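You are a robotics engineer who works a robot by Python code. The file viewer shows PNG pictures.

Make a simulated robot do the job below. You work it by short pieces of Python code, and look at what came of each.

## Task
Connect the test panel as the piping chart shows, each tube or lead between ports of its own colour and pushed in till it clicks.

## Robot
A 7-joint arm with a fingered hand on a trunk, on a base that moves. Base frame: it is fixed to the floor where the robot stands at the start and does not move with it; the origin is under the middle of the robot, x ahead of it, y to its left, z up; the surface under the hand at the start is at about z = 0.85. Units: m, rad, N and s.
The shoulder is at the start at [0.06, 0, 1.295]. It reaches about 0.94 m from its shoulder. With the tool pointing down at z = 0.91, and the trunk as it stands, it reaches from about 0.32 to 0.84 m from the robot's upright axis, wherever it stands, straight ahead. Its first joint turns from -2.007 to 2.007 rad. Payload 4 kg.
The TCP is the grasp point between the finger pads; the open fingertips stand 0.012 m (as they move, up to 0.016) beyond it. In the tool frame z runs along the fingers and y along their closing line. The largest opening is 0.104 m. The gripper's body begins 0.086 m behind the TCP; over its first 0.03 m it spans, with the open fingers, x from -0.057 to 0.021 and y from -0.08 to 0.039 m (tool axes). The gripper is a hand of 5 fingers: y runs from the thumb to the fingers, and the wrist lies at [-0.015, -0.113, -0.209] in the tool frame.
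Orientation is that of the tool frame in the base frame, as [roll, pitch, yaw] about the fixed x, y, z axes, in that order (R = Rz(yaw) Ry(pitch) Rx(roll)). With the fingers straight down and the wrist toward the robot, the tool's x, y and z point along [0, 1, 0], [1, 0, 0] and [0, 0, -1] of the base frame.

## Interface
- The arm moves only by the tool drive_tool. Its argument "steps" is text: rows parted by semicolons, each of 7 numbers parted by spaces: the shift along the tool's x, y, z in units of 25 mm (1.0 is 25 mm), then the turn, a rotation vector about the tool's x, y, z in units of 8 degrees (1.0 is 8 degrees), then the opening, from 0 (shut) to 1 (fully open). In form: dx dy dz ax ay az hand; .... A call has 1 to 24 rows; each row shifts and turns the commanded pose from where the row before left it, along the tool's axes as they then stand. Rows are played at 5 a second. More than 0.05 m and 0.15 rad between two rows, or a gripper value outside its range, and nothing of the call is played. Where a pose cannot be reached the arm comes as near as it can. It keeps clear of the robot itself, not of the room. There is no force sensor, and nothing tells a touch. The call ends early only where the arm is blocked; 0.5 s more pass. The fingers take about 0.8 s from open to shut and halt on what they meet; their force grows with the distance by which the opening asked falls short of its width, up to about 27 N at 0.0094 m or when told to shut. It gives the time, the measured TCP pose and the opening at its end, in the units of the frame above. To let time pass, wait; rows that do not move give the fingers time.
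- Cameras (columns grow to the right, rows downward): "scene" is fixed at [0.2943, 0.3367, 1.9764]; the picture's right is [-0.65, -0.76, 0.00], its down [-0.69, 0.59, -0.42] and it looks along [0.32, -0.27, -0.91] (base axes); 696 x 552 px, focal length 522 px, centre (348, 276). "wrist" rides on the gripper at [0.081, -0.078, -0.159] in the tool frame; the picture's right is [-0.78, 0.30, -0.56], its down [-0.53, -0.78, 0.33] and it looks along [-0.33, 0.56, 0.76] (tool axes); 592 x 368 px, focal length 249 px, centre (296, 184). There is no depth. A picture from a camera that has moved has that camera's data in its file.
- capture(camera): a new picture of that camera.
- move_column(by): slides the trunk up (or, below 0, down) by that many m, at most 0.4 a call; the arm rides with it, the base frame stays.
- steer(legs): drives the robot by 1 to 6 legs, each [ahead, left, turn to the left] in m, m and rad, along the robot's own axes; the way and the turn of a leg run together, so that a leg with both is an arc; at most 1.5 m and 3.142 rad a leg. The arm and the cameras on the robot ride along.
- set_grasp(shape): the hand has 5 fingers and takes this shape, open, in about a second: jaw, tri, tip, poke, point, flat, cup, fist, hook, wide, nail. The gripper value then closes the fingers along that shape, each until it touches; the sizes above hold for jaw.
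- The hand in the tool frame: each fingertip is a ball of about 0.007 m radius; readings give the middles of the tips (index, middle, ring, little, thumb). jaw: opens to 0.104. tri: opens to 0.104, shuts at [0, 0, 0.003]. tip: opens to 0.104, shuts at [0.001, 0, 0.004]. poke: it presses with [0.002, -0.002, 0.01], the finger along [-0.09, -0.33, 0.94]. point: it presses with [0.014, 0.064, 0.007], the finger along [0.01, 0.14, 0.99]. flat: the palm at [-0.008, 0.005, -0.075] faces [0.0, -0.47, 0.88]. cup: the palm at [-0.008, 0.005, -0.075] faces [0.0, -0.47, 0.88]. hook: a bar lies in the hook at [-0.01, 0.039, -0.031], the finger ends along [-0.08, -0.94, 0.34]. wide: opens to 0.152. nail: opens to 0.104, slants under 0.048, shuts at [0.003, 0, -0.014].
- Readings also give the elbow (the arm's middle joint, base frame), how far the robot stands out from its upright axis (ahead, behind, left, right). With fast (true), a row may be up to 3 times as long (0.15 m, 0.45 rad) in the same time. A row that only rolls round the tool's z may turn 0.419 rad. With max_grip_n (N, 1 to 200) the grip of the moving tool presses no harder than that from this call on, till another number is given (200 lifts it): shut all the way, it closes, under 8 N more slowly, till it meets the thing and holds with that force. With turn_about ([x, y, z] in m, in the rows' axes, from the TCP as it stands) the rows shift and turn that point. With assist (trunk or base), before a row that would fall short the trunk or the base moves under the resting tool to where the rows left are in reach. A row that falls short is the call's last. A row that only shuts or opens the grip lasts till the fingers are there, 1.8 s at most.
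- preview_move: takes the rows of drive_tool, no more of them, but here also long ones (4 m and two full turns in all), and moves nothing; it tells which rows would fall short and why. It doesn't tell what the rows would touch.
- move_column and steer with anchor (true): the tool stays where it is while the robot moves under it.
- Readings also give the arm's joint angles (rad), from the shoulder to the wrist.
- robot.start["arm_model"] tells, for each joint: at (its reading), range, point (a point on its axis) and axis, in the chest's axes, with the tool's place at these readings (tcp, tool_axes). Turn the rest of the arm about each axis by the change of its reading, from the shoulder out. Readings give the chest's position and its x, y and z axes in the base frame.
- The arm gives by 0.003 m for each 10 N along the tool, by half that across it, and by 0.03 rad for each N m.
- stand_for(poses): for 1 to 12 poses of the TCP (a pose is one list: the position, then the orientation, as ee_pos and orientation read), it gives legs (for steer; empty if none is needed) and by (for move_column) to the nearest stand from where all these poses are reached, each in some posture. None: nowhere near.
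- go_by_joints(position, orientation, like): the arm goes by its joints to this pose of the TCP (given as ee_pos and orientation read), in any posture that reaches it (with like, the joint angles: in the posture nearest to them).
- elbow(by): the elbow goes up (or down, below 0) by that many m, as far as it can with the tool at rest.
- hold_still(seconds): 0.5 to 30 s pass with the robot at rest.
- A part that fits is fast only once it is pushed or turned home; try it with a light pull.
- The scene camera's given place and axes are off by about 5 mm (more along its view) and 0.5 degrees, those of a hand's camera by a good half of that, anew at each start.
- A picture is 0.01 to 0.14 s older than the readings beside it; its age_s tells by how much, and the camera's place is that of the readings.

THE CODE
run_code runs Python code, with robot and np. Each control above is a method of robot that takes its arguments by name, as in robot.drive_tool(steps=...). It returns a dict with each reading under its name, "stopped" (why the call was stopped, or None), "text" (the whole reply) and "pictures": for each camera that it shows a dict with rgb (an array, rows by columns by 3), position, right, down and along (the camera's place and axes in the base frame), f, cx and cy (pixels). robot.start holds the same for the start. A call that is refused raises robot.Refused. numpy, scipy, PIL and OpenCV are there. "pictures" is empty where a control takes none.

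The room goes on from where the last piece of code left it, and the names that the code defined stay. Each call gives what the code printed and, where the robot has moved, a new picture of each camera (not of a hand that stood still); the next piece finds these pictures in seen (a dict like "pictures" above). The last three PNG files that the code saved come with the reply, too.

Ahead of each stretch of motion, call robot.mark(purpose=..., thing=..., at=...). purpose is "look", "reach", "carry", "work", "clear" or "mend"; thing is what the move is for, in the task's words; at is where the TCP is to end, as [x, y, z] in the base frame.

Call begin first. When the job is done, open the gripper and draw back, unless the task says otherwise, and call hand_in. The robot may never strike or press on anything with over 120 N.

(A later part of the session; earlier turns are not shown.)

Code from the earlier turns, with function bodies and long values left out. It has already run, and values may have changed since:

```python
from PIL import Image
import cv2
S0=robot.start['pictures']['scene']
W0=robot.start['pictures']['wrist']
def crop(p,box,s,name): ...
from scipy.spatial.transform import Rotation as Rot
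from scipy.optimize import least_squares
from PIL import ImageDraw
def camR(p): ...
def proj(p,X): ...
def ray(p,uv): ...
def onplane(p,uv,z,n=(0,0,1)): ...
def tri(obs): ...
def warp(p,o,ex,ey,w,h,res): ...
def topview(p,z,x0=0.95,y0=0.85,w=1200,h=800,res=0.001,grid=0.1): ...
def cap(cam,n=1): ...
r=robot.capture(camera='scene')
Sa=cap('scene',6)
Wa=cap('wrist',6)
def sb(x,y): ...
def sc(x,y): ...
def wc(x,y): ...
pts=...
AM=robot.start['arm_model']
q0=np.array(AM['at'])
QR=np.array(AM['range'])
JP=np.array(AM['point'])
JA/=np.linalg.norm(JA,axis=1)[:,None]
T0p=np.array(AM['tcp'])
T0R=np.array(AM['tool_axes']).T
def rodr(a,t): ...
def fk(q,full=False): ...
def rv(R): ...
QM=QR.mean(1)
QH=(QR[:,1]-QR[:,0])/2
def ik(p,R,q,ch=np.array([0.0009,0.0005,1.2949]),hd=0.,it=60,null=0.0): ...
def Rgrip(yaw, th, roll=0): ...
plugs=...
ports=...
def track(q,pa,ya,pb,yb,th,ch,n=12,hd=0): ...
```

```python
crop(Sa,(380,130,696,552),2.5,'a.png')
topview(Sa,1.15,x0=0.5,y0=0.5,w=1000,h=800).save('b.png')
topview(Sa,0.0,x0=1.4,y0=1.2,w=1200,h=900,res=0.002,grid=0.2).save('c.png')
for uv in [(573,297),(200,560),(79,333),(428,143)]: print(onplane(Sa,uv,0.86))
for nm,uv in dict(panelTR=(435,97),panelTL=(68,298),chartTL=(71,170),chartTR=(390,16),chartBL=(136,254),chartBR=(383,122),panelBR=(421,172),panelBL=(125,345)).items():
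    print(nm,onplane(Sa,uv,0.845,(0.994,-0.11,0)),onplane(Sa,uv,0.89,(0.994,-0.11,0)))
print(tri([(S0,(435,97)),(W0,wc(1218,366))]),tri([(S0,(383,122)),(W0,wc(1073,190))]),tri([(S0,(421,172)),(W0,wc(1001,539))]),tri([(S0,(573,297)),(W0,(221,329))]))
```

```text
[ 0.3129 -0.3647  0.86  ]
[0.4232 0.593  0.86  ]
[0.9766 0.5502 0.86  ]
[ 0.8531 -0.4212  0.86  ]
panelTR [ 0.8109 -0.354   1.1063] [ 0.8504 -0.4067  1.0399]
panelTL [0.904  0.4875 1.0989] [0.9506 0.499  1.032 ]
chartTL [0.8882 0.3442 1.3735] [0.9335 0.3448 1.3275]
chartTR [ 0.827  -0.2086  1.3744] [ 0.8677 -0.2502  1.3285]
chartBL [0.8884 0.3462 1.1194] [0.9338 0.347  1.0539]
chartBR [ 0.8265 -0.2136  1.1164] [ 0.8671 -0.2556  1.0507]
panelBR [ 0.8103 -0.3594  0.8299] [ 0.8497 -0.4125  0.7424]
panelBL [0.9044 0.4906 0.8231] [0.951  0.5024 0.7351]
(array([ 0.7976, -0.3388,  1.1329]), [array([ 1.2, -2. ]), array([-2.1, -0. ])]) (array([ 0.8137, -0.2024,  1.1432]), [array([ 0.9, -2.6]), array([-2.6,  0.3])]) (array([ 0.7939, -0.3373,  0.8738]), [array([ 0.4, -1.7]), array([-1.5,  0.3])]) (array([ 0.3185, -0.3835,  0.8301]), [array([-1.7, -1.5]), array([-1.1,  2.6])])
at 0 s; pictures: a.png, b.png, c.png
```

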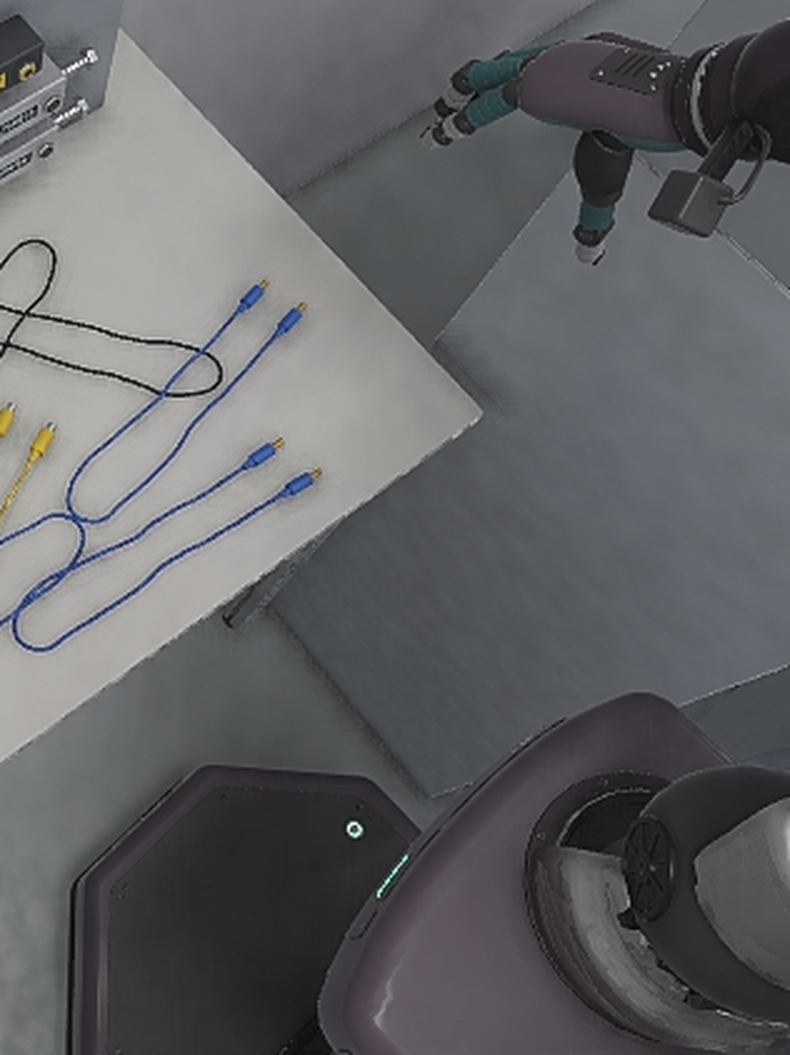

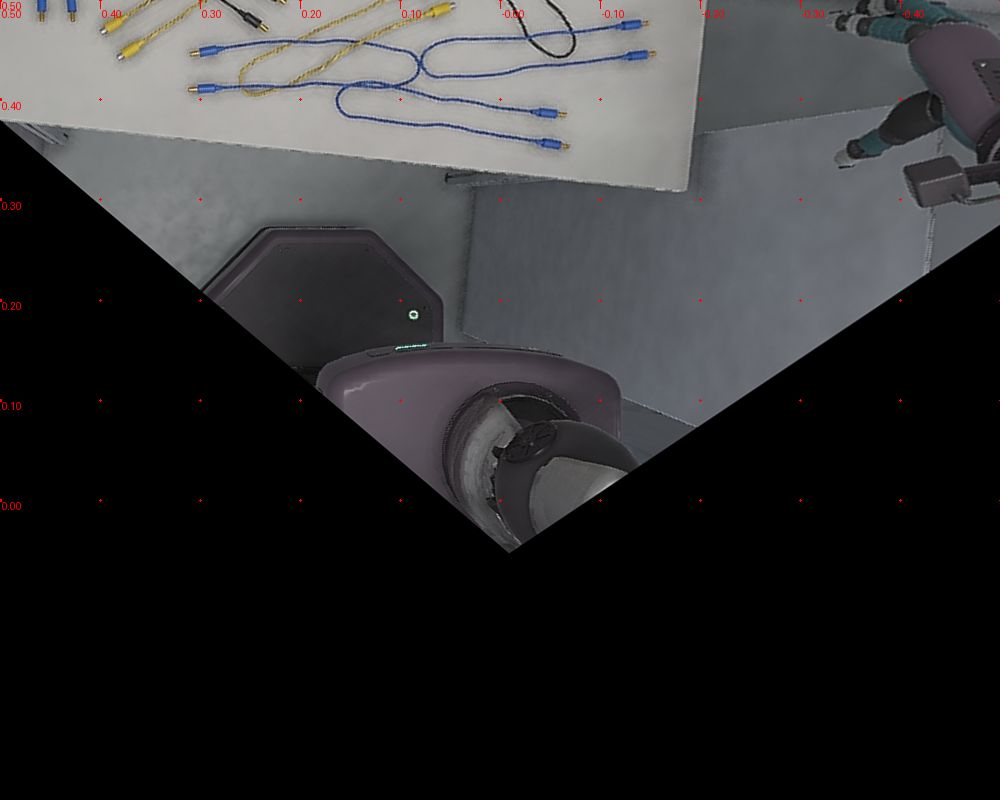

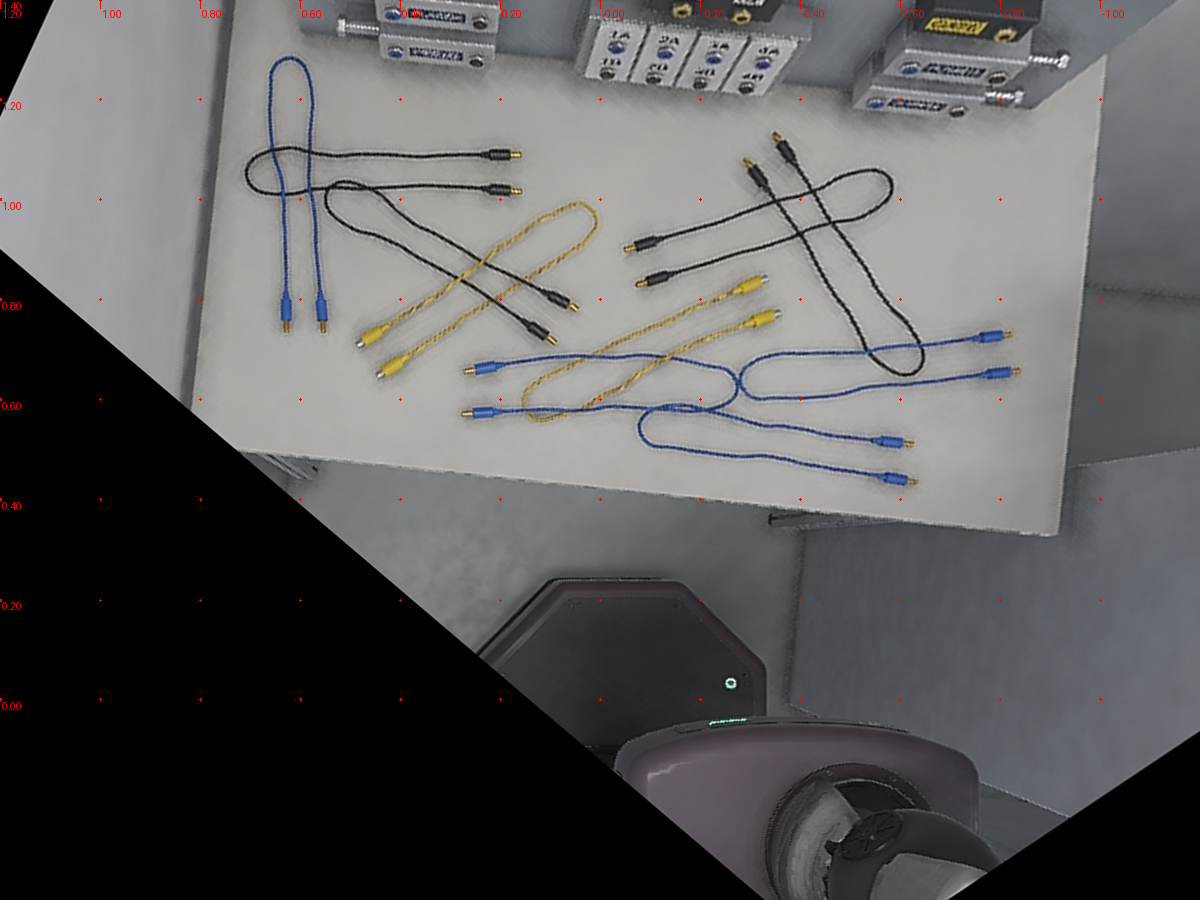

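```python
for ch in ([0.14,0.1,1.2],[0.14,0.2,1.2],[0.14,0.15,1.295]):
    ch=np.array(ch); print('chest',ch)
    qh,e=track(q0,np.array([.39,-.24,1.2])+ch-[0,0,1.295],90,[.72,.05,.98],-6,35,ch); print(qh,e,fk(qh,True)[2][3]+ch)
    for k,p in ports.items():
        q,e=track(qh,[.72,.05,.98],-6,p,-6,35,ch,5); print(k,q.round(2),round(e,4),(fk(q,True)[2][3]+ch).round(2))
    for k,(x,y,a) in plugs.items():
        for aa in ([a] if abs(a)<170 else [a,a-360*np.sign(a)]):
            q,e=track(qh,[.72,.05,.98],-6,[x,y,.87],aa,35,ch); print(k,aa,q.round(2),round(e,4),(fk(q,True)[2][3]+ch).round(2))
```

```text
chest [0.14 0.1  1.2 ]
[-0.5998  0.8488 -0.5111  1.8822  2.0124 -0.4975  0.0562] 7.473417450352271e-17 [0.416  0.2482 1.4316]
1B [-0.34  1.04  0.03  1.49  1.88 -0.93  0.07] 0.0 [0.48 0.2  1.38]
4A [-0.2   0.85 -0.19  1.71  1.79 -0.63  0.01] 0.0 [0.46 0.15 1.43]
RlB [ 0.03  1.08 -0.54  1.61  0.98 -0.18  0.72] 0.0 [0.51 0.09 1.36]
GATE [ 0.16  0.67 -0.27  1.7   1.83 -0.36 -0.4 ] 0.0 [0.41 0.07 1.48]
LlA [-0.57  1.36  0.28  0.78  1.98 -1.4  -0.14] 0.0 [0.49 0.29 1.27]
PART [-0.43  0.93  0.22  1.19  2.05 -1.32 -0.22] 0.0 [0.45 0.22 1.41]
B1 180 [-0.59  1.31 -0.18  1.12 -2.01 -1.24  1.61] 0.0 [0.48 0.29 1.29]
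B1 -180 [ 0.1   1.86  1.49  1.12  2.21 -1.14  2.55] 0.0 [0.53 0.07 1.1 ]
B2 92 [-0.46  1.14 -0.2   2.43 -0.37 -1.32  0.89] 0.0 [0.48 0.24 1.35]
B3 -83 [ 0.68  1.17  0.19  1.49  1.98 -1.18  0.38] 0.0 [ 0.45 -0.1   1.34]
B4 -97 [ 0.69  1.07  0.25  1.91  2.06 -1.14  0.8 ] 0.0 [ 0.44 -0.09  1.37]
K1 -90 [-0.55  1.91  0.82  0.04  2.1  -2.    0.44] 0.146 [0.48 0.27 1.08]
K2 -122 [ 0.23  1.54  0.98  1.2   2.41 -1.7   1.53] 0.0 [0.54 0.02 1.21]
K3 107 [ 0.32  1.07 -0.14  1.82 -1.54 -0.95  1.2 ] 0.0 [0.49 0.   1.37]
K4 32 [ 0.17  1.06 -0.17  1.86 -0.02 -0.63  1.06] 0.0 [0.5  0.05 1.37]
Y1 122 [-0.45  1.03 -0.07  2.07 -0.86 -0.87  0.96] 0.0 [0.47 0.23 1.38]
Y2 -72 [ 0.23  1.16  0.38  1.63  2.11 -1.34  0.71] 0.0 [0.51 0.03 1.34]
chest [0.14 0.2  1.2 ]
[-0.564   0.9635 -0.7862  1.9052  1.9599 -0.1732  0.0588] 2.237726045655905e-16 [0.4421 0.3536 1.4001]
1B [-0.29  1.   -0.17  1.59  1.84 -0.68  0.07] 0.0 [0.48 0.28 1.39]
4A [-0.13  0.9  -0.39  1.69  1.74 -0.39 -0.01] 0.0 [0.47 0.24 1.42]
RlB [-0.05  1.49 -1.16  1.41  2.    0.4   0.12] 0.0 [0.55 0.22 1.23]
GATE [ 0.46  0.75 -0.13  1.53  1.87 -0.3  -0.64] 0.0 [0.41 0.09 1.46]
LlA [-0.45  1.19  0.17  1.13  1.98 -1.18 -0.05] 0.0 [0.49 0.34 1.33]
PART [-0.32  0.81  0.12  1.41  2.04 -1.12 -0.24] 0.0 [0.44 0.28 1.44]
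B1 180 [-0.46  1.24 -0.22  1.31  1.09  1.28 -1.73] 0.0 [0.5  0.35 1.31]
B1 -180 [ 0.36  1.83  1.4   1.31  2.24 -1.17  2.48] 0.0 [0.52 0.08 1.11]
B2 92 [-0.15  1.2  -0.4   2.41  2.38  1.43 -2.3 ] 0.0 [0.52 0.25 1.33]
B3 -83 [ 0.81  1.26  0.18  1.24  1.95 -1.17  0.16] 0.0 [ 0.43 -0.04  1.31]
B4 -97 [ 0.79  1.09  0.15  1.73  2.04 -1.1   0.56] 0.0 [ 0.42 -0.02  1.36]
K1 -90 [-0.16  1.64  0.63  0.44  2.27 -1.99  0.65] 0.0 [0.54 0.26 1.17]
K2 -122 [ 0.4   1.46  0.85  1.29  2.41 -1.67  1.36] 0.0 [0.52 0.07 1.24]
K3 107 [ 0.33  1.17 -0.41  1.64  1.54  1.22 -1.85] 0.0 [0.5  0.1  1.34]
K4 32 [-0.26  1.58 -1.08  1.72  2.68  0.94 -0.84] 0.0 [0.54 0.29 1.2 ]
Y1 122 [-0.51  1.11 -0.44  2.13  2.11  1.22 -2.08] 0.0 [0.47 0.35 1.36]
Y2 -72 [ 0.36  1.14  0.27  1.62  2.04 -1.24  0.56] 0.0 [0.5  0.09 1.35]
chest [0.14  0.15  1.295]
[-0.6667  1.2394 -0.7327  1.8196  1.9153 -0.175   0.3825] 2.0816681711721685e-16 [0.4594 0.3546 1.4092]
1B [-0.34  1.25 -0.11  1.43  1.81 -0.75  0.22] 0.0 [0.51 0.26 1.4 ]
4A [-0.29  1.15 -0.45  1.63  1.68 -0.38  0.3 ] 0.0 [0.51 0.24 1.44]
RlB [-0.22  1.85 -1.3   1.4   2.22  0.45  0.34] 0.0 [0.53 0.22 1.2 ]
GATE [-0.29  1.39 -1.21  1.61  1.86  0.4   0.28] 0.0 [0.53 0.25 1.36]
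LlA [-0.52  1.49  0.24  0.83  1.92 -1.25 -0.03] 0.0 [0.5  0.32 1.32]
PART [-0.39  1.04  0.15  1.3   1.98 -1.13 -0.07] 0.0 [0.48 0.26 1.47]
B1 180 [-0.54  1.51 -0.25  1.04  1.22  1.24 -1.69] 0.0 [0.5  0.33 1.32]
B1 -180 [ 0.17  2.02  1.45  1.04  2.15 -1.14  2.37] 0.0 [0.51 0.1  1.14]
B2 92 [-0.13  1.47 -0.14  2.21  2.62  1.39 -2.46] 0.0 [0.54 0.2  1.33]
B3 -83 [ 0.74  1.45  0.18  1.2   1.9  -1.14  0.34] 0.0 [ 0.46 -0.08  1.34]
B4 -97 [ 0.74  1.34  0.18  1.66  1.95 -1.07  0.78] 0.0 [ 0.45 -0.08  1.37]
K1 -90 [-0.55  2.08  0.89  0.04  2.   -2.    0.32] 0.1998 [0.46 0.31 1.12]
K2 -122 [ 0.27  1.71  0.9   1.07  2.29 -1.64  1.39] 0.0 [0.53 0.06 1.25]
K3 107 [ 0.26  1.39 -0.35  1.58  1.74  1.15 -1.98] 0.0 [0.53 0.06 1.36]
K4 32 [-0.4   1.84 -1.02  1.64  2.85  0.86 -0.81] 0.036 [0.51 0.28 1.2 ]
Y1 122 [-0.51  1.36 -0.26  1.92  2.32  1.14 -2.18] 0.0 [0.5  0.32 1.37]
Y2 -72 [ 0.29  1.41  0.32  1.47  1.98 -1.25  0.71] 0.0 [0.53 0.05 1.35]
at 0 s; pictures: none, as the robot has not moved
```

```python
import pickle
LOG=[]   # all pictures with readings
def Rof(r): return Rot.from_euler('xyz',r['orientation']).as_matrix()
ST={}
def note_state(r,tag=''):
    ST['r']=r; ST['p']=np.array(r['ee_pos']); ST['R']=Rof(r); ST['q']=np.array(r['joint angles'])
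    if r.get('stopped'): print('STOPPED',r['stopped']); print(r['text'])
def snap(tag,n=3,scene=True):
    w=cap('wrist',n); s=cap('scene',n) if scene else None
    e=dict(tag=tag,w=w,s=s,p=ST['p'].copy(),R=ST['R'].copy(),tips=np.array(ST['r']['fingertips']),op=ST['r']['opening'],q=ST['q'].copy())
    LOG.append(e); return e
note_state(robot.start); LOG.append(dict(tag='start',w=Wa,s=Sa,p=ST['p'].copy(),R=ST['R'].copy(),tips=np.array(ST['r']['fingertips']),op=ST['r']['opening'],q=ST['q'].copy()))
robot.mark(purpose='reach',thing='black tube, first plug',at=[0.535,-0.124,1.187])
r=robot.steer(legs=[[0.14,0.12,0.0]]); note_state(r); print(r['text'], r['pictures'].keys()); snap('steer')
r=robot.move_column(by=-0.09); note_state(r); print(r['text'])
r=robot.set_grasp(shape='tip'); note_state(r); print(r['text']); e=snap('col')
crop(e['w'],(0,0,592,368),2.4,'a.png'); crop(LOG[1]['w'],(0,0,592,368),2.4,'b.png')
```

```text
t: 1.9
ee_pos: [0.5365, -0.124, 1.277]
orientation: [-3.14, 0.0, 1.571]
opening: 0.1033
shape: jaw
fingertips: [[0.006, 0.058, 0.0035], [-0.0102, 0.0592, 0.0049], [-0.0282, 0.0587, 0.0009], [-0.0427, 0.0568, -0.0187], [0.0005, -0.059, 0.0017]]
joint angles: [0.901, 0.084, 0.04, 1.957, 0.7, 0.78, -1.29]
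elbow: [0.218, 0.0961, 1.6454]
trunk travel left (down, up): [-0.875, 0.115]
robot x, y, heading: [0.1434, 0.1196, 0.003]
stands out: [0.473, 0.276, 0.276, 0.314]
chest position: [0.1407, 0.1186, 1.2954]
chest axes: [[1.0, 0.0, -0.0009], [0.0, 1.0, -0.0002], [0.0009, 0.0002, 1.0]] dict_keys([])
t: 3.4
ee_pos: [0.536, -0.1237, 1.1874]
orientation: [3.141, 0.002, 1.571]
opening: 0.1033
shape: jaw
fingertips: [[0.006, 0.058, 0.0035], [-0.0102, 0.0592, 0.0049], [-0.0282, 0.0587, 0.0009], [-0.0427, 0.0568, -0.0187], [0.0005, -0.059, 0.0017]]
joint angles: [0.916, 0.082, 0.054, 1.957, 0.7, 0.778, -1.292]
elbow: [0.2185, 0.095, 1.5536]
trunk travel left (down, up): [-0.785, 0.205]
robot x, y, heading: [0.1436, 0.1198, 0.003]
stands out: [0.472, 0.276, 0.276, 0.314]
chest position: [0.1398, 0.1203, 1.205]
chest axes: [[1.0, -0.0001, -0.0006], [0.0001, 1.0, -0.0001], [0.0006, 0.0001, 1.0]]
t: 4.3
ee_pos: [0.5348, -0.1257, 1.1872]
orientation: [-3.14, 0.0, 1.571]
opening: 0.1033
shape: tip
fingertips: [[-0.0001, 0.0581, 0.0031], [-0.009, -0.0039, -0.0459], [-0.0253, -0.0071, -0.0532], [-0.0367, -0.0088, -0.0572], [0.0005, -0.059, 0.0017]]
joint angles: [0.916, 0.084, 0.054, 1.958, 0.702, 0.777, -1.293]
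elbow: [0.2165, 0.0969, 1.5557]
trunk travel left (down, up): [-0.785, 0.205]
robot x, y, heading: [0.1436, 0.1197, 0.003]
stands out: [0.463, 0.276, 0.276, 0.314]
chest position: [0.1397, 0.1201, 1.2054]
chest axes: [[1.0, -0.0001, -0.0006], [0.0001, 1.0, 0.0], [0.0006, 0.0, 1.0]]
at 4 s; pictures: scene, wrist, a.png, b.png
```

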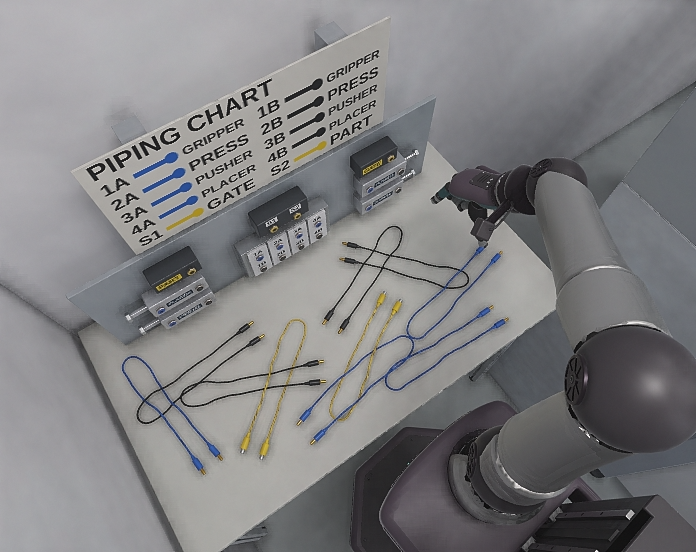

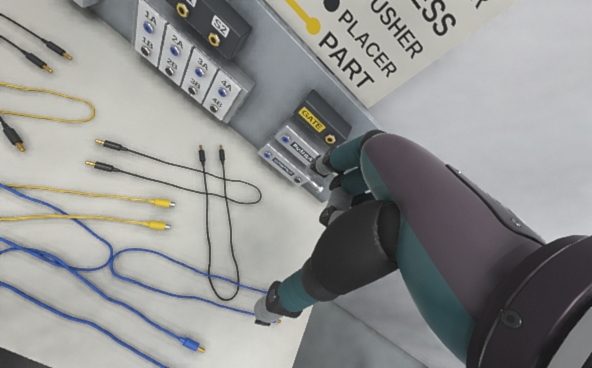

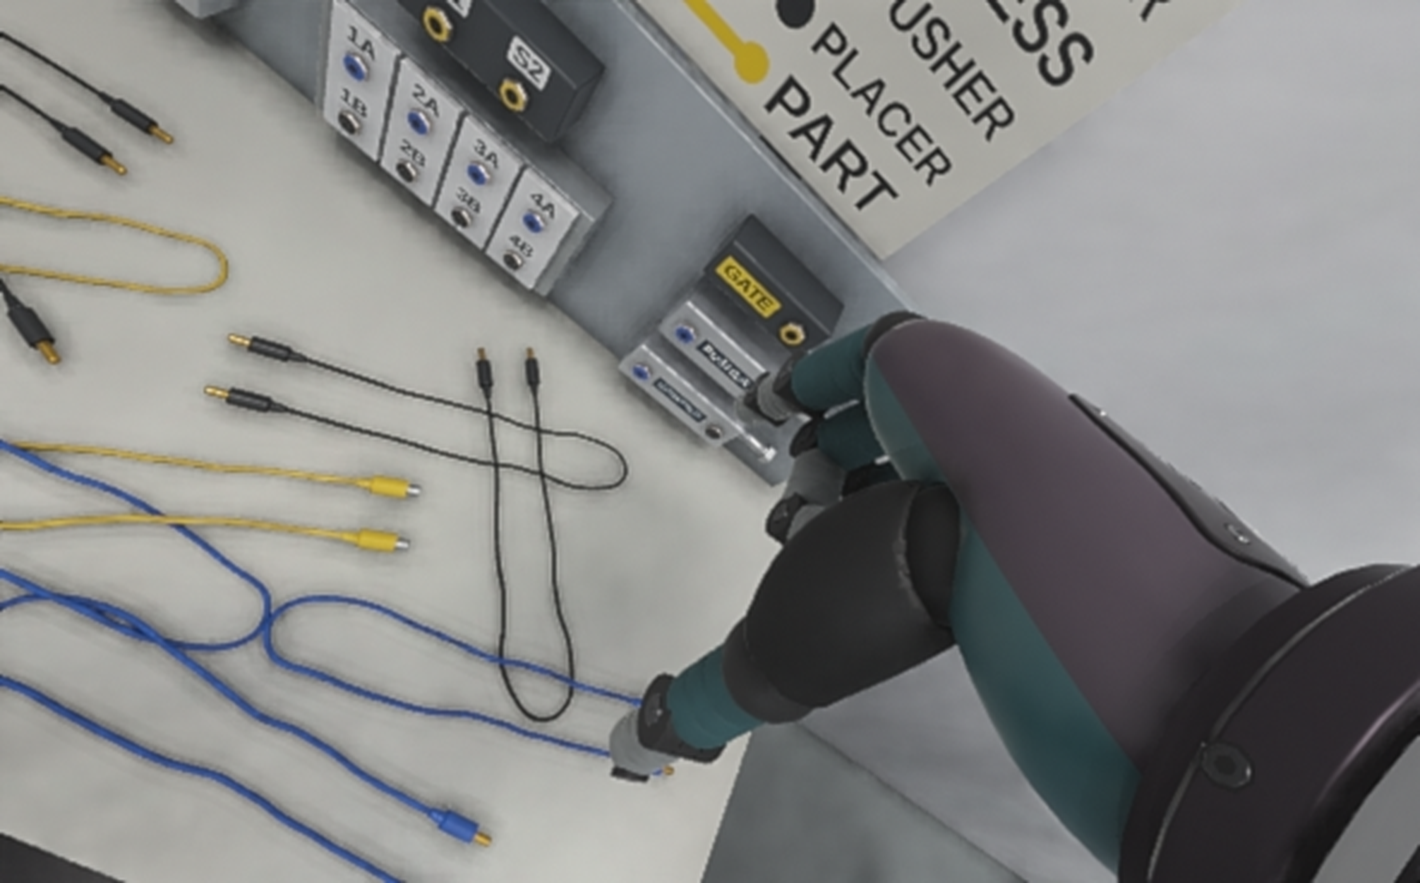

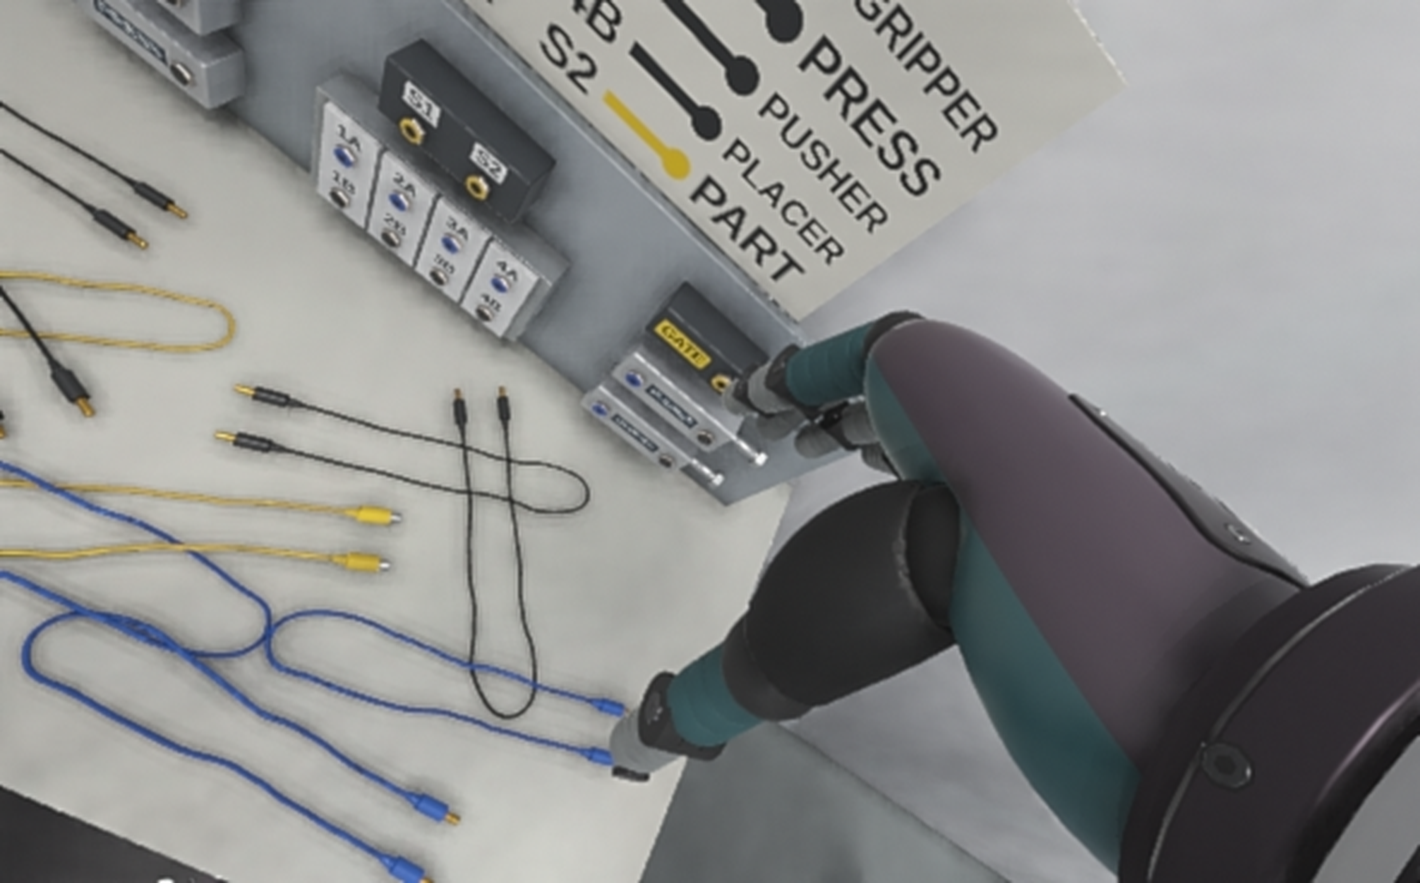

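```python
from scipy.interpolate import PchipInterpolator
for e in LOG:
    w=e['w']; print(e['tag'],e['R'].T@(w['position']-e['p']),(camR(w)@e['R']).ravel())
# commanded pose: x y z yaw lean roll opening
CMD=dict(v=np.array([0.5358,-0.1245,1.1873,90.03,0,0,1.0]))
def PR(v): return np.array(v[:3],float),Rgrip(v[3],v[4],v[5])
def rows_of(vs,p,R):
    out=[]
    for v in vs:
        p2,R2=PR(v); d=R.T@(p2-p); w=rv(R.T@R2)
        out.append(' '.join('%.5f'%x for x in np.r_[d/0.025,np.degrees(w)/8,np.clip(v[6],0,1)])); p,R=p2,R2
    return out
def path(keys,vmax=0.04,wmax=0.14,ease=True,start=None):
    K=np.array([CMD['v'] if start is None else start]+[list(k) for k in keys],float)
    def dist(a,b):
        return max(np.linalg.norm(a[:3]-b[:3])/vmax,np.linalg.norm(rv(PR(a)[1].T@PR(b)[1]))/wmax,abs(a[3]-b[3])*np.pi/180/wmax*0.9,abs(a[6]-b[6])/0.3,1e-6)
    t=np.r_[0,np.cumsum([dist(a,b) for a,b in zip(K[:-1],K[1:])])]
    f=PchipInterpolator(t,K); tt=np.linspace(0,t[-1],200); D=f(tt)
    s=np.r_[0,np.cumsum([dist(a,b) for a,b in zip(D[:-1],D[1:])])]
    n=int(np.ceil(s[-1]+(1.2 if ease and s[-1]>1.5 else 0)-1e-6)); n=max(n,1)
    wts=np.ones(n)
    if ease and n>=3: wts[0]=0.5; wts[-1]=0.35
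    u=np.cumsum(wts)/wts.sum()*s[-1]
    return list(f(np.interp(u,s,tt)))
def play(vs,show=True,**kw):
    r=None
    for i in range(0,len(vs),24):
        ch=vs[i:i+24]; rows=rows_of(ch,*PR(CMD['v']))
        r=robot.drive_tool(steps='; '.join(rows),**kw); CMD['v']=np.array(ch[-1],float); note_state(r)
        if r['stopped']: break
    p,R=PR(CMD['v'])
    if show: print('t',r['t'],'pos',ST['p'],'err mm',((ST['p']-p)*1e3).round(1),'deg',np.degrees(rv(ST['R']@R.T)).round(2),'open',r['opening'],'q',ST['q'].round(2),'elb',r['elbow'],'chest',r['chest position'])
    return r
def prev(vs):
    rows=rows_of(vs,*PR(CMD['v']))
    if len(rows)>24: rows=rows_of([vs[i] for i in np.unique(np.linspace(0,len(vs)-1,24).round().astype(int))],*PR(CMD['v']))
    t=robot.preview_move(steps='; '.join(rows))['text']; print(len(vs),'rows:',t); return t
vs=path([[0.63,-0.01,1.03,55,40,0,0.30]]); prev(vs)
```

```text
start [ 0.0825 -0.0783 -0.1591] [-0.7762  0.2968 -0.5563 -0.5349 -0.777   0.3319 -0.3337  0.5552  0.7618]
steer [ 0.0819 -0.0803 -0.1588] [-0.7761  0.296  -0.5569 -0.5345 -0.7774  0.3316 -0.3347  0.555   0.7615]
col [ 0.083  -0.079  -0.1594] [-0.7764  0.2968 -0.556  -0.5347 -0.7772  0.3318 -0.3336  0.5548  0.7621]
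8 rows: every row is in reach
fingertips at the last pose, as now bent (base frame): [[0.678, -0.042, 1.027], [0.605, -0.038, 1.059], [0.593, -0.05, 1.054], [0.584, -0.058, 1.049], [0.582, 0.025, 1.028]]
at 4 s; pictures: scene, wrist
```

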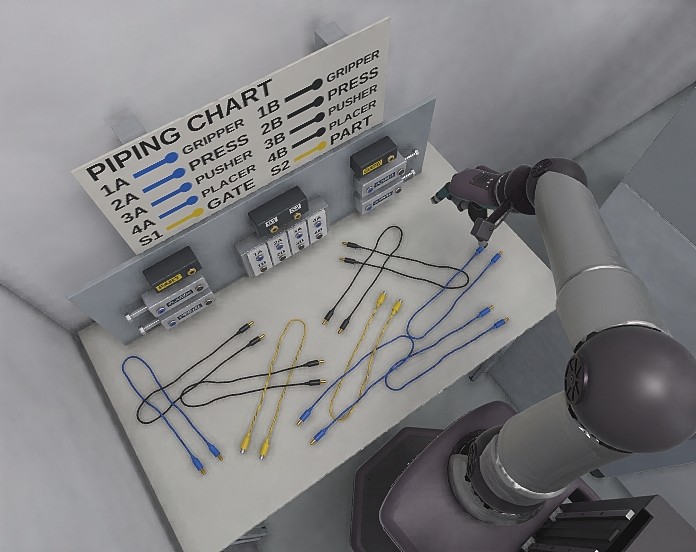

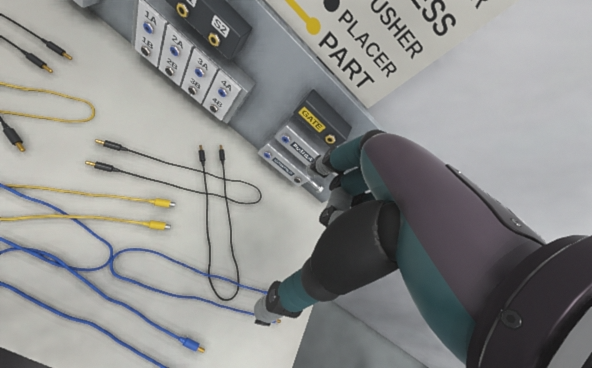

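```python
robot.mark(purpose='reach',thing='black tube, first plug',at=[0.63,-0.01,1.03])
r=play(vs); print(r['text'], r['pictures'].keys()); e=snap('hover0')
for e in LOG:
    w=e['w']; print(e['tag'],w['position'],e['p'],e['R'].T@(w['position']-e['p']))
crop(e['w'],(0,0,592,368),2.4,'a.png')
```

```text
t 7.2 pos [ 0.6292 -0.0109  1.0304] err mm [-0.8 -0.9  0.4] deg [-0.01  0.2   0.19] open 0.0312 q [ 0.86  0.56  0.26  2.21  2.14  0.56 -1.89] elb [0.3221, -0.0249, 1.4993] chest [0.1402, 0.1199, 1.2054]
t: 7.2
ee_pos: [0.6292, -0.0109, 1.0304]
orientation: [-3.138, -0.696, 0.961]
opening: 0.0312
shape: tip
fingertips: [[-0.0001, 0.0233, 0.0032], [-0.0074, -0.0048, -0.0468], [-0.0245, -0.0072, -0.054], [-0.0359, -0.0078, -0.0608], [-0.0001, -0.024, 0.0026]]
joint angles: [0.864, 0.565, 0.26, 2.21, 2.142, 0.555, -1.888]
elbow: [0.3221, -0.0249, 1.4993]
joints allow a turn about the tool's z of: [5.934, -3.84]
trunk travel left (down, up): [-0.785, 0.205]
robot x, y, heading: [0.1436, 0.1198, 0.003]
stands out: [0.524, 0.276, 0.276, 0.276]
chest position: [0.1402, 0.1199, 1.2054]
chest axes: [[1.0, -0.0001, -0.001], [0.0001, 1.0, 0.0002], [0.001, -0.0002, 1.0]] dict_keys([])
start [ 0.3163 -0.1613  1.4362] [ 0.3947 -0.2438  1.2771] [ 0.0825 -0.0783 -0.1591]
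steer [ 0.4564 -0.0421  1.4359] [ 0.5365 -0.124   1.277 ] [ 0.0819 -0.0803 -0.1588]
col [ 0.456  -0.0427  1.3467] [ 0.5348 -0.1257  1.1872] [ 0.083  -0.079  -0.1594]
hover0 [0.5422 0.0019 1.2036] [ 0.6292 -0.0109  1.0304] [ 0.0809 -0.0792 -0.1579]
at 7 s; pictures: scene, wrist, a.png
```

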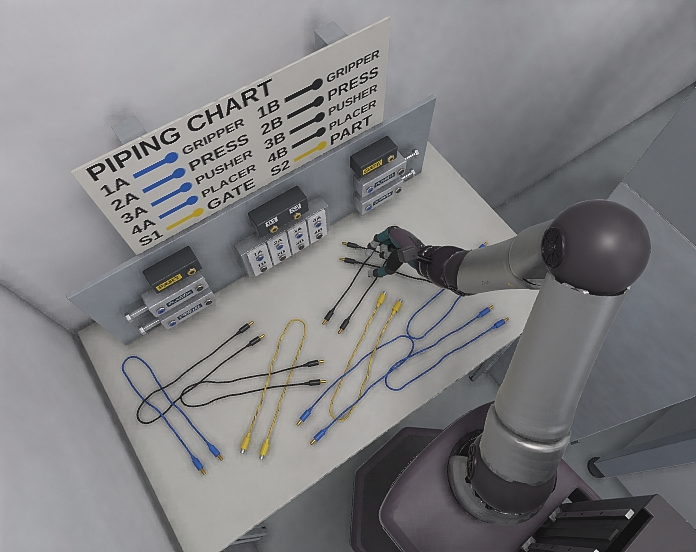

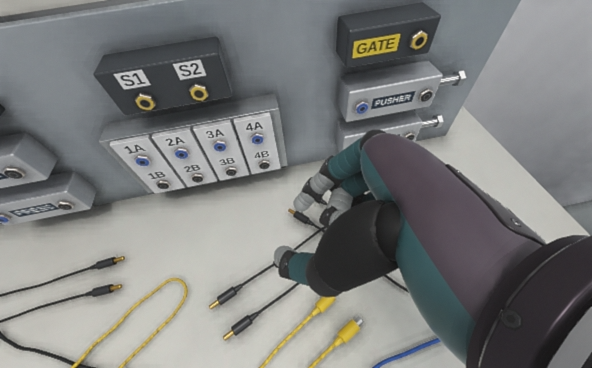

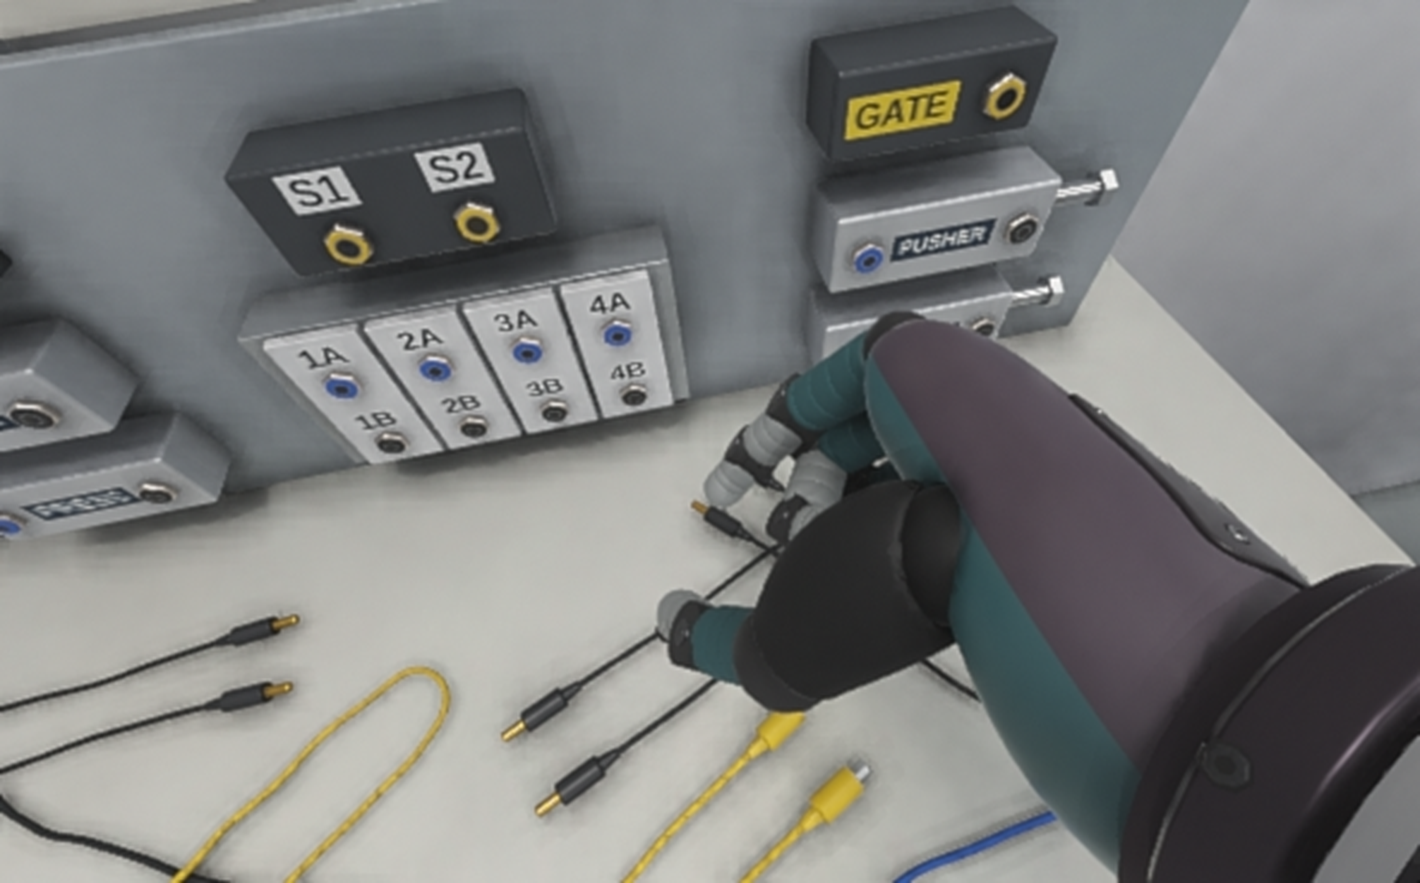

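```python
def score(rgb,kind):
    a=rgb.astype(np.float32); R,G,B=a[...,0],a[...,1],a[...,2]
    if kind=='blue': return np.clip(B-(R+G)/2-22,0,None)
    if kind=='yel': return np.clip((R+G)/2-B-22,0,None)
    if kind=='dark': return np.clip(105-a.max(-1),0,None)
def centroid(p,uv,kind,rad,it=5):
    H,W=p['rgb'].shape[:2]; u,v=uv; S=score(p['rgb'],kind)
    for _ in range(it):
        x0,x1,y0,y1=int(max(u-rad-2,0)),int(min(u+rad+3,W)),int(max(v-rad-2,0)),int(min(v+rad+3,H))
        xx,yy=np.meshgrid(np.arange(x0,x1)+.5,np.arange(y0,y1)+.5)
        w=S[y0:y1,x0:x1]*np.clip(rad+.5-np.hypot(xx-u,yy-v),0,1)
        if w.sum()<5: return None
        u,v=(w*xx).sum()/w.sum(),(w*yy).sum()/w.sum()
    return np.array([u,v])
def kind_of(k): return 'yel' if k in('S1','S2','GATE','PART') or k[0]=='t' else ('blue' if k[-1]=='A' else 'dark')
OBS={}
def addobs(i,cam,d,s=1.0,off=(0,0),rad=4):
    p=LOG[i][cam]
    for k,uv in d.items():
        g=np.array(uv)/s+off; c=centroid(p,g,kind_of(k),rad)
        if c is None or np.linalg.norm(c-g)>2.5: print('bad',i,cam,k,g,c); continue
        OBS[(i,cam,k)]=c
addobs(0,'s',{'1A':(599,510),'1B':(614,554),'2A':(679,466),'2B':(690,511),'3A':(757,421),'3B':(764,467),'4A':(832,377),'4B':(838,423),'RuA':(1039,238),'RuB':(1164,166),'RlA':(1035,312),'RlB':(1153,241),'LuA':(203,722),'LuB':(358,631),'LlA':(248,772),'LlB':(395,689)},4,(110,130),3.3)
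addobs(0,'s',{'S1':(657,397),'S2':(750,345),'GATE':(1124,113),'PART':(327,566)},4,(110,130),5.5)
addobs(0,'s',{'tK1a':(421,341),'tK1b':(456,379),'tK2a':(632,455),'tK2b':(639,515),'tK3a':(644,337),'tK3b':(692,363),'tK4a':(703,99),'tK4b':(696,148),'tB3a':(1126,102),'tB3b':(1172,130),'tB4a':(1144,292),'tB4b':(1188,329),'tB2a':(568,638),'tB2b':(608,696),'tB1a':(332,742),'tB1b':(280,785)},3,(110,210),5)
addobs(0,'w',{'1B':(451,42),'2A':(530,35),'2B':(521,102),'3A':(600,98),'3B':(588,160),'4A':(671,160),'4B':(653,215),'RuA':(856,301),'RuB':(958,391),'RlA':(816,365),'RlB':(911,445)},3.5,rad=4.5)
addobs(0,'w',{'GATE':(969,288),'tK1a':(229,54),'tK1b':(174,83),'tK2a':(99,276),'tK3a':(318,288),'tK3b':(290,341),'tK4a':(680,345),'tK4b':(617,338),'tB3a':(851,771),'tB3b':(837,830),'tB4a':(598,858),'tB4b':(563,932)},3.5,rad=6.5)
addobs(1,'w',{'1A':(345,155),'1B':(340,198),'2A':(400,200),'2B':(392,238),'3A':(451,243),'3B':(439,277),'4A':(500,283),'4B':(484,313),'RuA':(634,379),'RuB':(706,437),'RlA':(600,409),'RlB':(667,461),'LlB':(181,74)},2.4,rad=4.5)
addobs(1,'w',{'S1':(412,131),'S2':(477,187),'tK1a':(177,211),'tK1b':(137,240),'tK2a':(86,406),'tK3a':(244,389),'tK3b':(225,437),'tK4a':(502,392),'tK4b':(458,394),'tB4a':(451,818)},2.4,rad=7)
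addobs(2,'w',{'1A':(355,68),'1B':(348,122),'2A':(419,122),'2B':(406,171),'3A':(478,173),'3B':(461,218),'4A':(533,221),'4B':(512,260),'RuA':(684,334),'RlA':(642,373),'RlB':(713,432)},2.4,rad=5)
addobs(2,'w',{'S1':(437,24),'S2':(513,95),'GATE':(792,333),'tK1a':(162,135),'tK1b':(116,166),'tK2a':(50,352),'tK3a':(238,340),'tK3b':(215,392),'tK4a':(531,354),'tK4b':(482,354),'tB4a':(483,839)},2.4,rad=8)
addobs(3,'w',{'1A':(341,388),'1B':(391,444),'2A':(435,369),'2B':(473,427),'3A':(528,351),'3B':(554,412),'4A':(618,335),'4B':(634,396),'RuA':(868,260),'RuB':(1022,230),'LuB':(33,417),'LlB':(154,494)},2.4,rad=7.5)
addobs(3,'w',{'S1':(349,245),'S2':(477,222),'GATE':(1005,95)},2.4,rad=13)
addobs(3,'w',{'tK1a':(286,622),'tK1b':(277,689),'tK3a':(513,732),'tK3b':(547,804),'tK4b':(699,507)},2.4,rad=8)
def corr(p,c,n=None):
    q=dict(p); M=camR(p); 
    if n is not None: c=c+n
    M2=Rot.from_rotvec(c[3:6]).as_matrix()@M
    q['position']=p['position']+M.T@c[:3]; q['right'],q['down'],q['along']=M2; return q
CAL=dict(w=np.zeros(6),s=np.zeros(6)); PT={}; NZ={}
def ba(verbose=True,extra=None):
    names=sorted({k[2] for k in OBS}); names=[n for n in names if sum(k[2]==n for k in OBS)>=2 or n in('LuA','LlA','PART') or n[0]=='t']
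    for n in names:
        if n not in PT:
            o=[(LOG[k[0]][k[1]],v) for k,v in OBS.items() if k[2]==n]
            PT[n]=tri(o)[0] if len(o)>1 else (onplane(*o[0],0.865) if n[0]=='t' else onplane(*o[0],0.785,(0.994,-0.11,0)))
    ims=sorted({k[0] for k in OBS if k[1]=='w'})
    x0=np.r_[CAL['w'],CAL['s'],PAN['x'],np.concatenate([NZ.get(i,np.zeros(6)) for i in ims]),np.concatenate([PT[n] for n in names])]
    grp={}
    for k,v in OBS.items():
        if k[2] in names: grp.setdefault(k[:2],[]).append((names.index(k[2]),v))
    npan=len(PAN['x'])
    def f(x,det=False):
        cw,cs=x[:6],x[6:12]; yaw,dq,dy,zt=x[12:12+npan]; nz=x[12+npan:12+npan+6*len(ims)].reshape(-1,6); P=x[12+npan+6*len(ims):].reshape(-1,3); res=[]
        for (i,cam),l in grp.items():
            p=corr(LOG[i][cam],cs) if cam=='s' else corr(LOG[i][cam],cw,nz[ims.index(i)])
            e=proj(p,P[[a for a,b in l]])-np.array([b for a,b in l]); res.append(e.ravel()/0.25)
            if det: print(i,cam,'rms',np.sqrt((e**2).mean()).round(2),[(names[a],ee.round(1)) for (a,b),ee in zip(l,e) if np.abs(ee).max()>0.7])
        res+= [cw[:3]/0.003,cw[3:]/0.005,cs[:3]/0.007,cs[3:]/0.009,nz[:,:3].ravel()/0.0006,nz[:,3:].ravel()/0.001]
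        nrm=np.array([np.cos(yaw),np.sin(yaw),0]); D=dict(zip(names,P)); pr=[]
        for n in names:
            if n[0]=='t': pr.append((D[n][2]-zt)/0.0008)
            elif kind_of(n)=='yel': pr.append((D[n]@nrm-dy)/0.001)
            else: pr.append((D[n]@nrm-dq)/0.0007)
        for a,b in [('LuA','LuB'),('LlA','LlB'),('RuA','RuB'),('RlA','RlB'),('1A','2A'),('2A','3A'),('3A','4A'),('1B','2B'),('2B','3B'),('3B','4B'),('S1','S2')]:
            if a in D and b in D: pr.append((D[a][2]-D[b][2])/0.0004)
        return np.concatenate(res+[np.array(pr)])
    s=least_squares(f,x0,loss='soft_l1',f_scale=2,x_scale=0.001); x=s.x
    CAL['w'],CAL['s'],PAN['x']=x[:6],x[6:12],x[12:12+npan]
    for j,i in enumerate(ims): NZ[i]=x[12+npan+6*j:18+npan+6*j]
    for n,v in zip(names,x[12+npan+6*len(ims):].reshape(-1,3)): PT[n]=v
    if verbose:
        f(x,True); sd=np.sqrt(np.diag(np.linalg.inv(s.jac.T@s.jac)))
        print('w',CAL['w'],sd[:6],'\ns',CAL['s'],sd[6:12],'\npan',np.degrees(PAN['x'][0]),PAN['x'][1:],sd[12:16]); 
        yaw=PAN['x'][0]; Rp=rodr([0,0,1],yaw)
        for n in names: print(n,PT[n],Rp.T@PT[n] if n[0]!='t' else '')
        for i in ims: print(i,NZ[i])
PAN=dict(x=np.array([-0.11,0.785,0.785,0.865])); ba()
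```

```text
bad 0 w tK4a [194.2857  98.5714] None
bad 3 w 2B [197.0833 177.9167] [198.2116 182.3463]
bad 3 w 3B [230.8333 171.6667] [232.0508 176.5973]
bad 3 w 4B [264.1667 165.    ] [264.9048 168.4598]
0 s rms 0.12 []
0 w rms 0.11 []
1 w rms 0.12 []
2 w rms 0.18 []
3 w rms 0.1 []
w [-0.0023  0.0031  0.0012  0.0086 -0.0007  0.0005] [0.0012 0.0013 0.0028 0.0017 0.0019 0.0025] 
s [ 0.0028  0.004  -0.     -0.0066  0.001  -0.0055] [0.0033 0.0032 0.0032 0.0027 0.0028 0.0024] 
pan -6.228889898625044 [0.7872 0.7875 0.8614] [0.0027 0.0025 0.0025 0.0028]
1A [0.8078 0.1453 0.9753] [0.7873 0.2321 0.9753]
1B [0.8083 0.1457 0.921 ] [0.7877 0.2326 0.921 ]
2A [0.8023 0.0958 0.9753] [0.7872 0.1823 0.9753]
2B [0.8027 0.0961 0.9209] [0.7875 0.1827 0.9209]
3A [0.7969 0.0462 0.9753] [0.7872 0.1324 0.9753]
3B [0.7973 0.0464 0.9208] [0.7875 0.1326 0.9208]
4A [ 0.7916 -0.0035  0.9752] [0.7873 0.0824 0.9752]
4B [ 0.7914 -0.0033  0.9206] [0.7871 0.0826 0.9206]
GATE [ 0.7707 -0.1952  1.0684] [ 0.7874 -0.1104  1.0684]
LlA [0.8324 0.3716 0.9194] [0.7872 0.4598 0.9194]
LlB [0.8228 0.2853 0.9194] [0.787  0.3729 0.9194]
LuA [0.8321 0.3703 0.9941] [0.787  0.4584 0.9941]
LuB [0.823  0.2854 0.9942] [0.7872 0.373  0.9942]
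PART [0.8229 0.2811 1.0694] [0.7875 0.3687 1.0694]
RlA [ 0.7763 -0.1434  0.9189] [ 0.7872 -0.0583  0.9189]
RlB [ 0.7666 -0.2307  0.9188] [ 0.7871 -0.1461  0.9188]
RuA [ 0.7762 -0.1436  0.9936] [ 0.7872 -0.0586  0.9936]
RuB [ 0.7666 -0.2305  0.9934] [ 0.7871 -0.146   0.9934]
S1 [0.8032 0.0991 1.0538] [0.7877 0.1857 1.0538]
S2 [0.7969 0.0435 1.0539] [0.7875 0.1297 1.0539]
tB1a [0.5533 0.4565 0.8614] 
tB1b [0.5536 0.498  0.8614] 
tB2a [0.5031 0.2926 0.8614] 
tB2b [0.4547 0.296  0.8614] 
tB3a [ 0.5416 -0.3183  0.8614] 
tB3b [ 0.5003 -0.3268  0.8614] 
tB4a [ 0.4183 -0.2037  0.8616] 
tB4b [ 0.3758 -0.2079  0.8614] 
tK1a [0.7474 0.2382 0.8614] 
tK1b [0.7063 0.2379 0.8611] 
tK2a [0.5747 0.174  0.8609] 
tK2b [0.5379 0.199  0.8614] 
tK3a [0.6408 0.1096 0.8613] 
tK3b [0.6012 0.0965 0.8614] 
tK4a [ 0.7657 -0.0575  0.8614] 
tK4b [ 0.7376 -0.0244  0.8617] 
0 [0.0002 0.0003 0.0003 0.0008 0.     0.0003]
1 [ 0.     -0.0002  0.0001 -0.0001  0.0006 -0.0001]
2 [-0.     -0.     -0.0001 -0.0003 -0.0004 -0.0007]
3 [-0.0002  0.     -0.0003 -0.     -0.0002  0.0005]
at 7 s; pictures: none, as the robot has not moved
```

```python
def WC(e,i=None):
    return corr(e['w'],CAL['w'],NZ.get(i) if i is not None else None)
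def SC(e): return corr(e['s'],CAL['s'])
CT=dict(p=np.array([0.0815,-0.0785,-0.1590]),M=np.mean([camR(e['w'])@e['R'] for e in LOG],0))
def toolcam(e):
    q=dict(e['w']); q['position']=CT['p']; q['right'],q['down'],q['along']=CT['M']; return corr(q,CAL['w'])
def zoom(p,c,hw,s,marks=(),circ=(),lines=(),gamma=1.0):
    x0,y0=int(c[0]-hw[0]),int(c[1]-hw[1])
    a=(255*(p['rgb']/255.)**gamma).astype(np.uint8)
    im=Image.fromarray(a).crop((x0,y0,x0+2*hw[0],y0+2*hw[1])).resize((2*hw[0]*s,2*hw[1]*s),Image.BICUBIC); d=ImageDraw.Draw(im)
    T=lambda uv:((uv[0]-x0)*s,(uv[1]-y0)*s)
    for X in marks:
        u,v=T(proj(p,X)); d.line([u-5,v,u+5,v],fill='red'); d.line([u,v-5,u,v+5],fill='red')
    for X,rr in circ:
        u,v=T(proj(p,X)); 
        dd=np.array(X)-p['position']; dn=dd/np.linalg.norm(dd); e1=np.cross(dn,[0.3,0.5,0.8]); e1/=np.linalg.norm(e1); e2=np.cross(dn,e1)
        d.line([T(proj(p,np.array(X)+rr*(np.cos(t)*e1+np.sin(t)*e2))) for t in np.linspace(0,2*np.pi,30)],fill='lime')
    for L in lines: d.line([T(proj(p,X)) for X in L],fill='magenta')
    im.info['o']=(x0,y0,s); return im
e=LOG[3]; tc=toolcam(e); print(tc['position'])
zoom(tc,(305,225),(60,60),8,marks=list(e['tips'])+[[0,0,0]],circ=[(t,0.007) for t in e['tips']],gamma=0.7).save('a.png')
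sc_=SC(e); tw=e['tips']@e['R'].T+e['p']
zoom(sc_,proj(sc_,e['p']),(40,40),12,circ=[(t,0.007) for t in tw],gamma=0.7).save('b.png')
w=WC(e,3)
def plugview(w,c,yaw,z=None,res=0.0001,W=800,H=400):
    a=np.array([np.cos(np.radians(yaw)),np.sin(np.radians(yaw)),0]); b=np.cross(a,[0,0,1])
    o=np.array(c)-a*res*W*0.8-b*res*H/2
    im=Image.fromarray((255*(warp(w,o,a,b,W,H,res)/255.)**0.7).astype(np.uint8)); d=ImageDraw.Draw(im)
    for k in range(-60,16,5):
        x=W*0.8+k*0.001/res; d.line([x,0,x,10],fill='red'); d.text((x-6,12),str(k),fill='red')
    for k in range(-15,16,5):
        y=H/2+k*0.001/res; d.line([0,y,10,y],fill='red'); d.text((12,y-5),str(k),fill='red')
    return im
def tile(ims,nc,name):
    w=max(i.width for i in ims);h=max(i.height for i in ims); nr=-(-len(ims)//nc); T=Image.new('RGB',(w*nc,h*nr))
    for k,i in enumerate(ims): T.paste(i,((k%nc)*w,(k//nc)*h))
    T.save(name)
tile([plugview(w,PT['tK3a'],107),plugview(w,PT['tK3b'],107),plugview(w,PT['tK1b'],-90),plugview(w,PT['tK4b'],32),plugview(WC(LOG[2],2),PT['tK4b'],32),plugview(WC(LOG[2],2),PT['tB4a'],-97)],2,'c.png')
```

```text
[ 0.0812 -0.0809 -0.1558]
at 7 s; pictures: a.png, b.png, c.png
```

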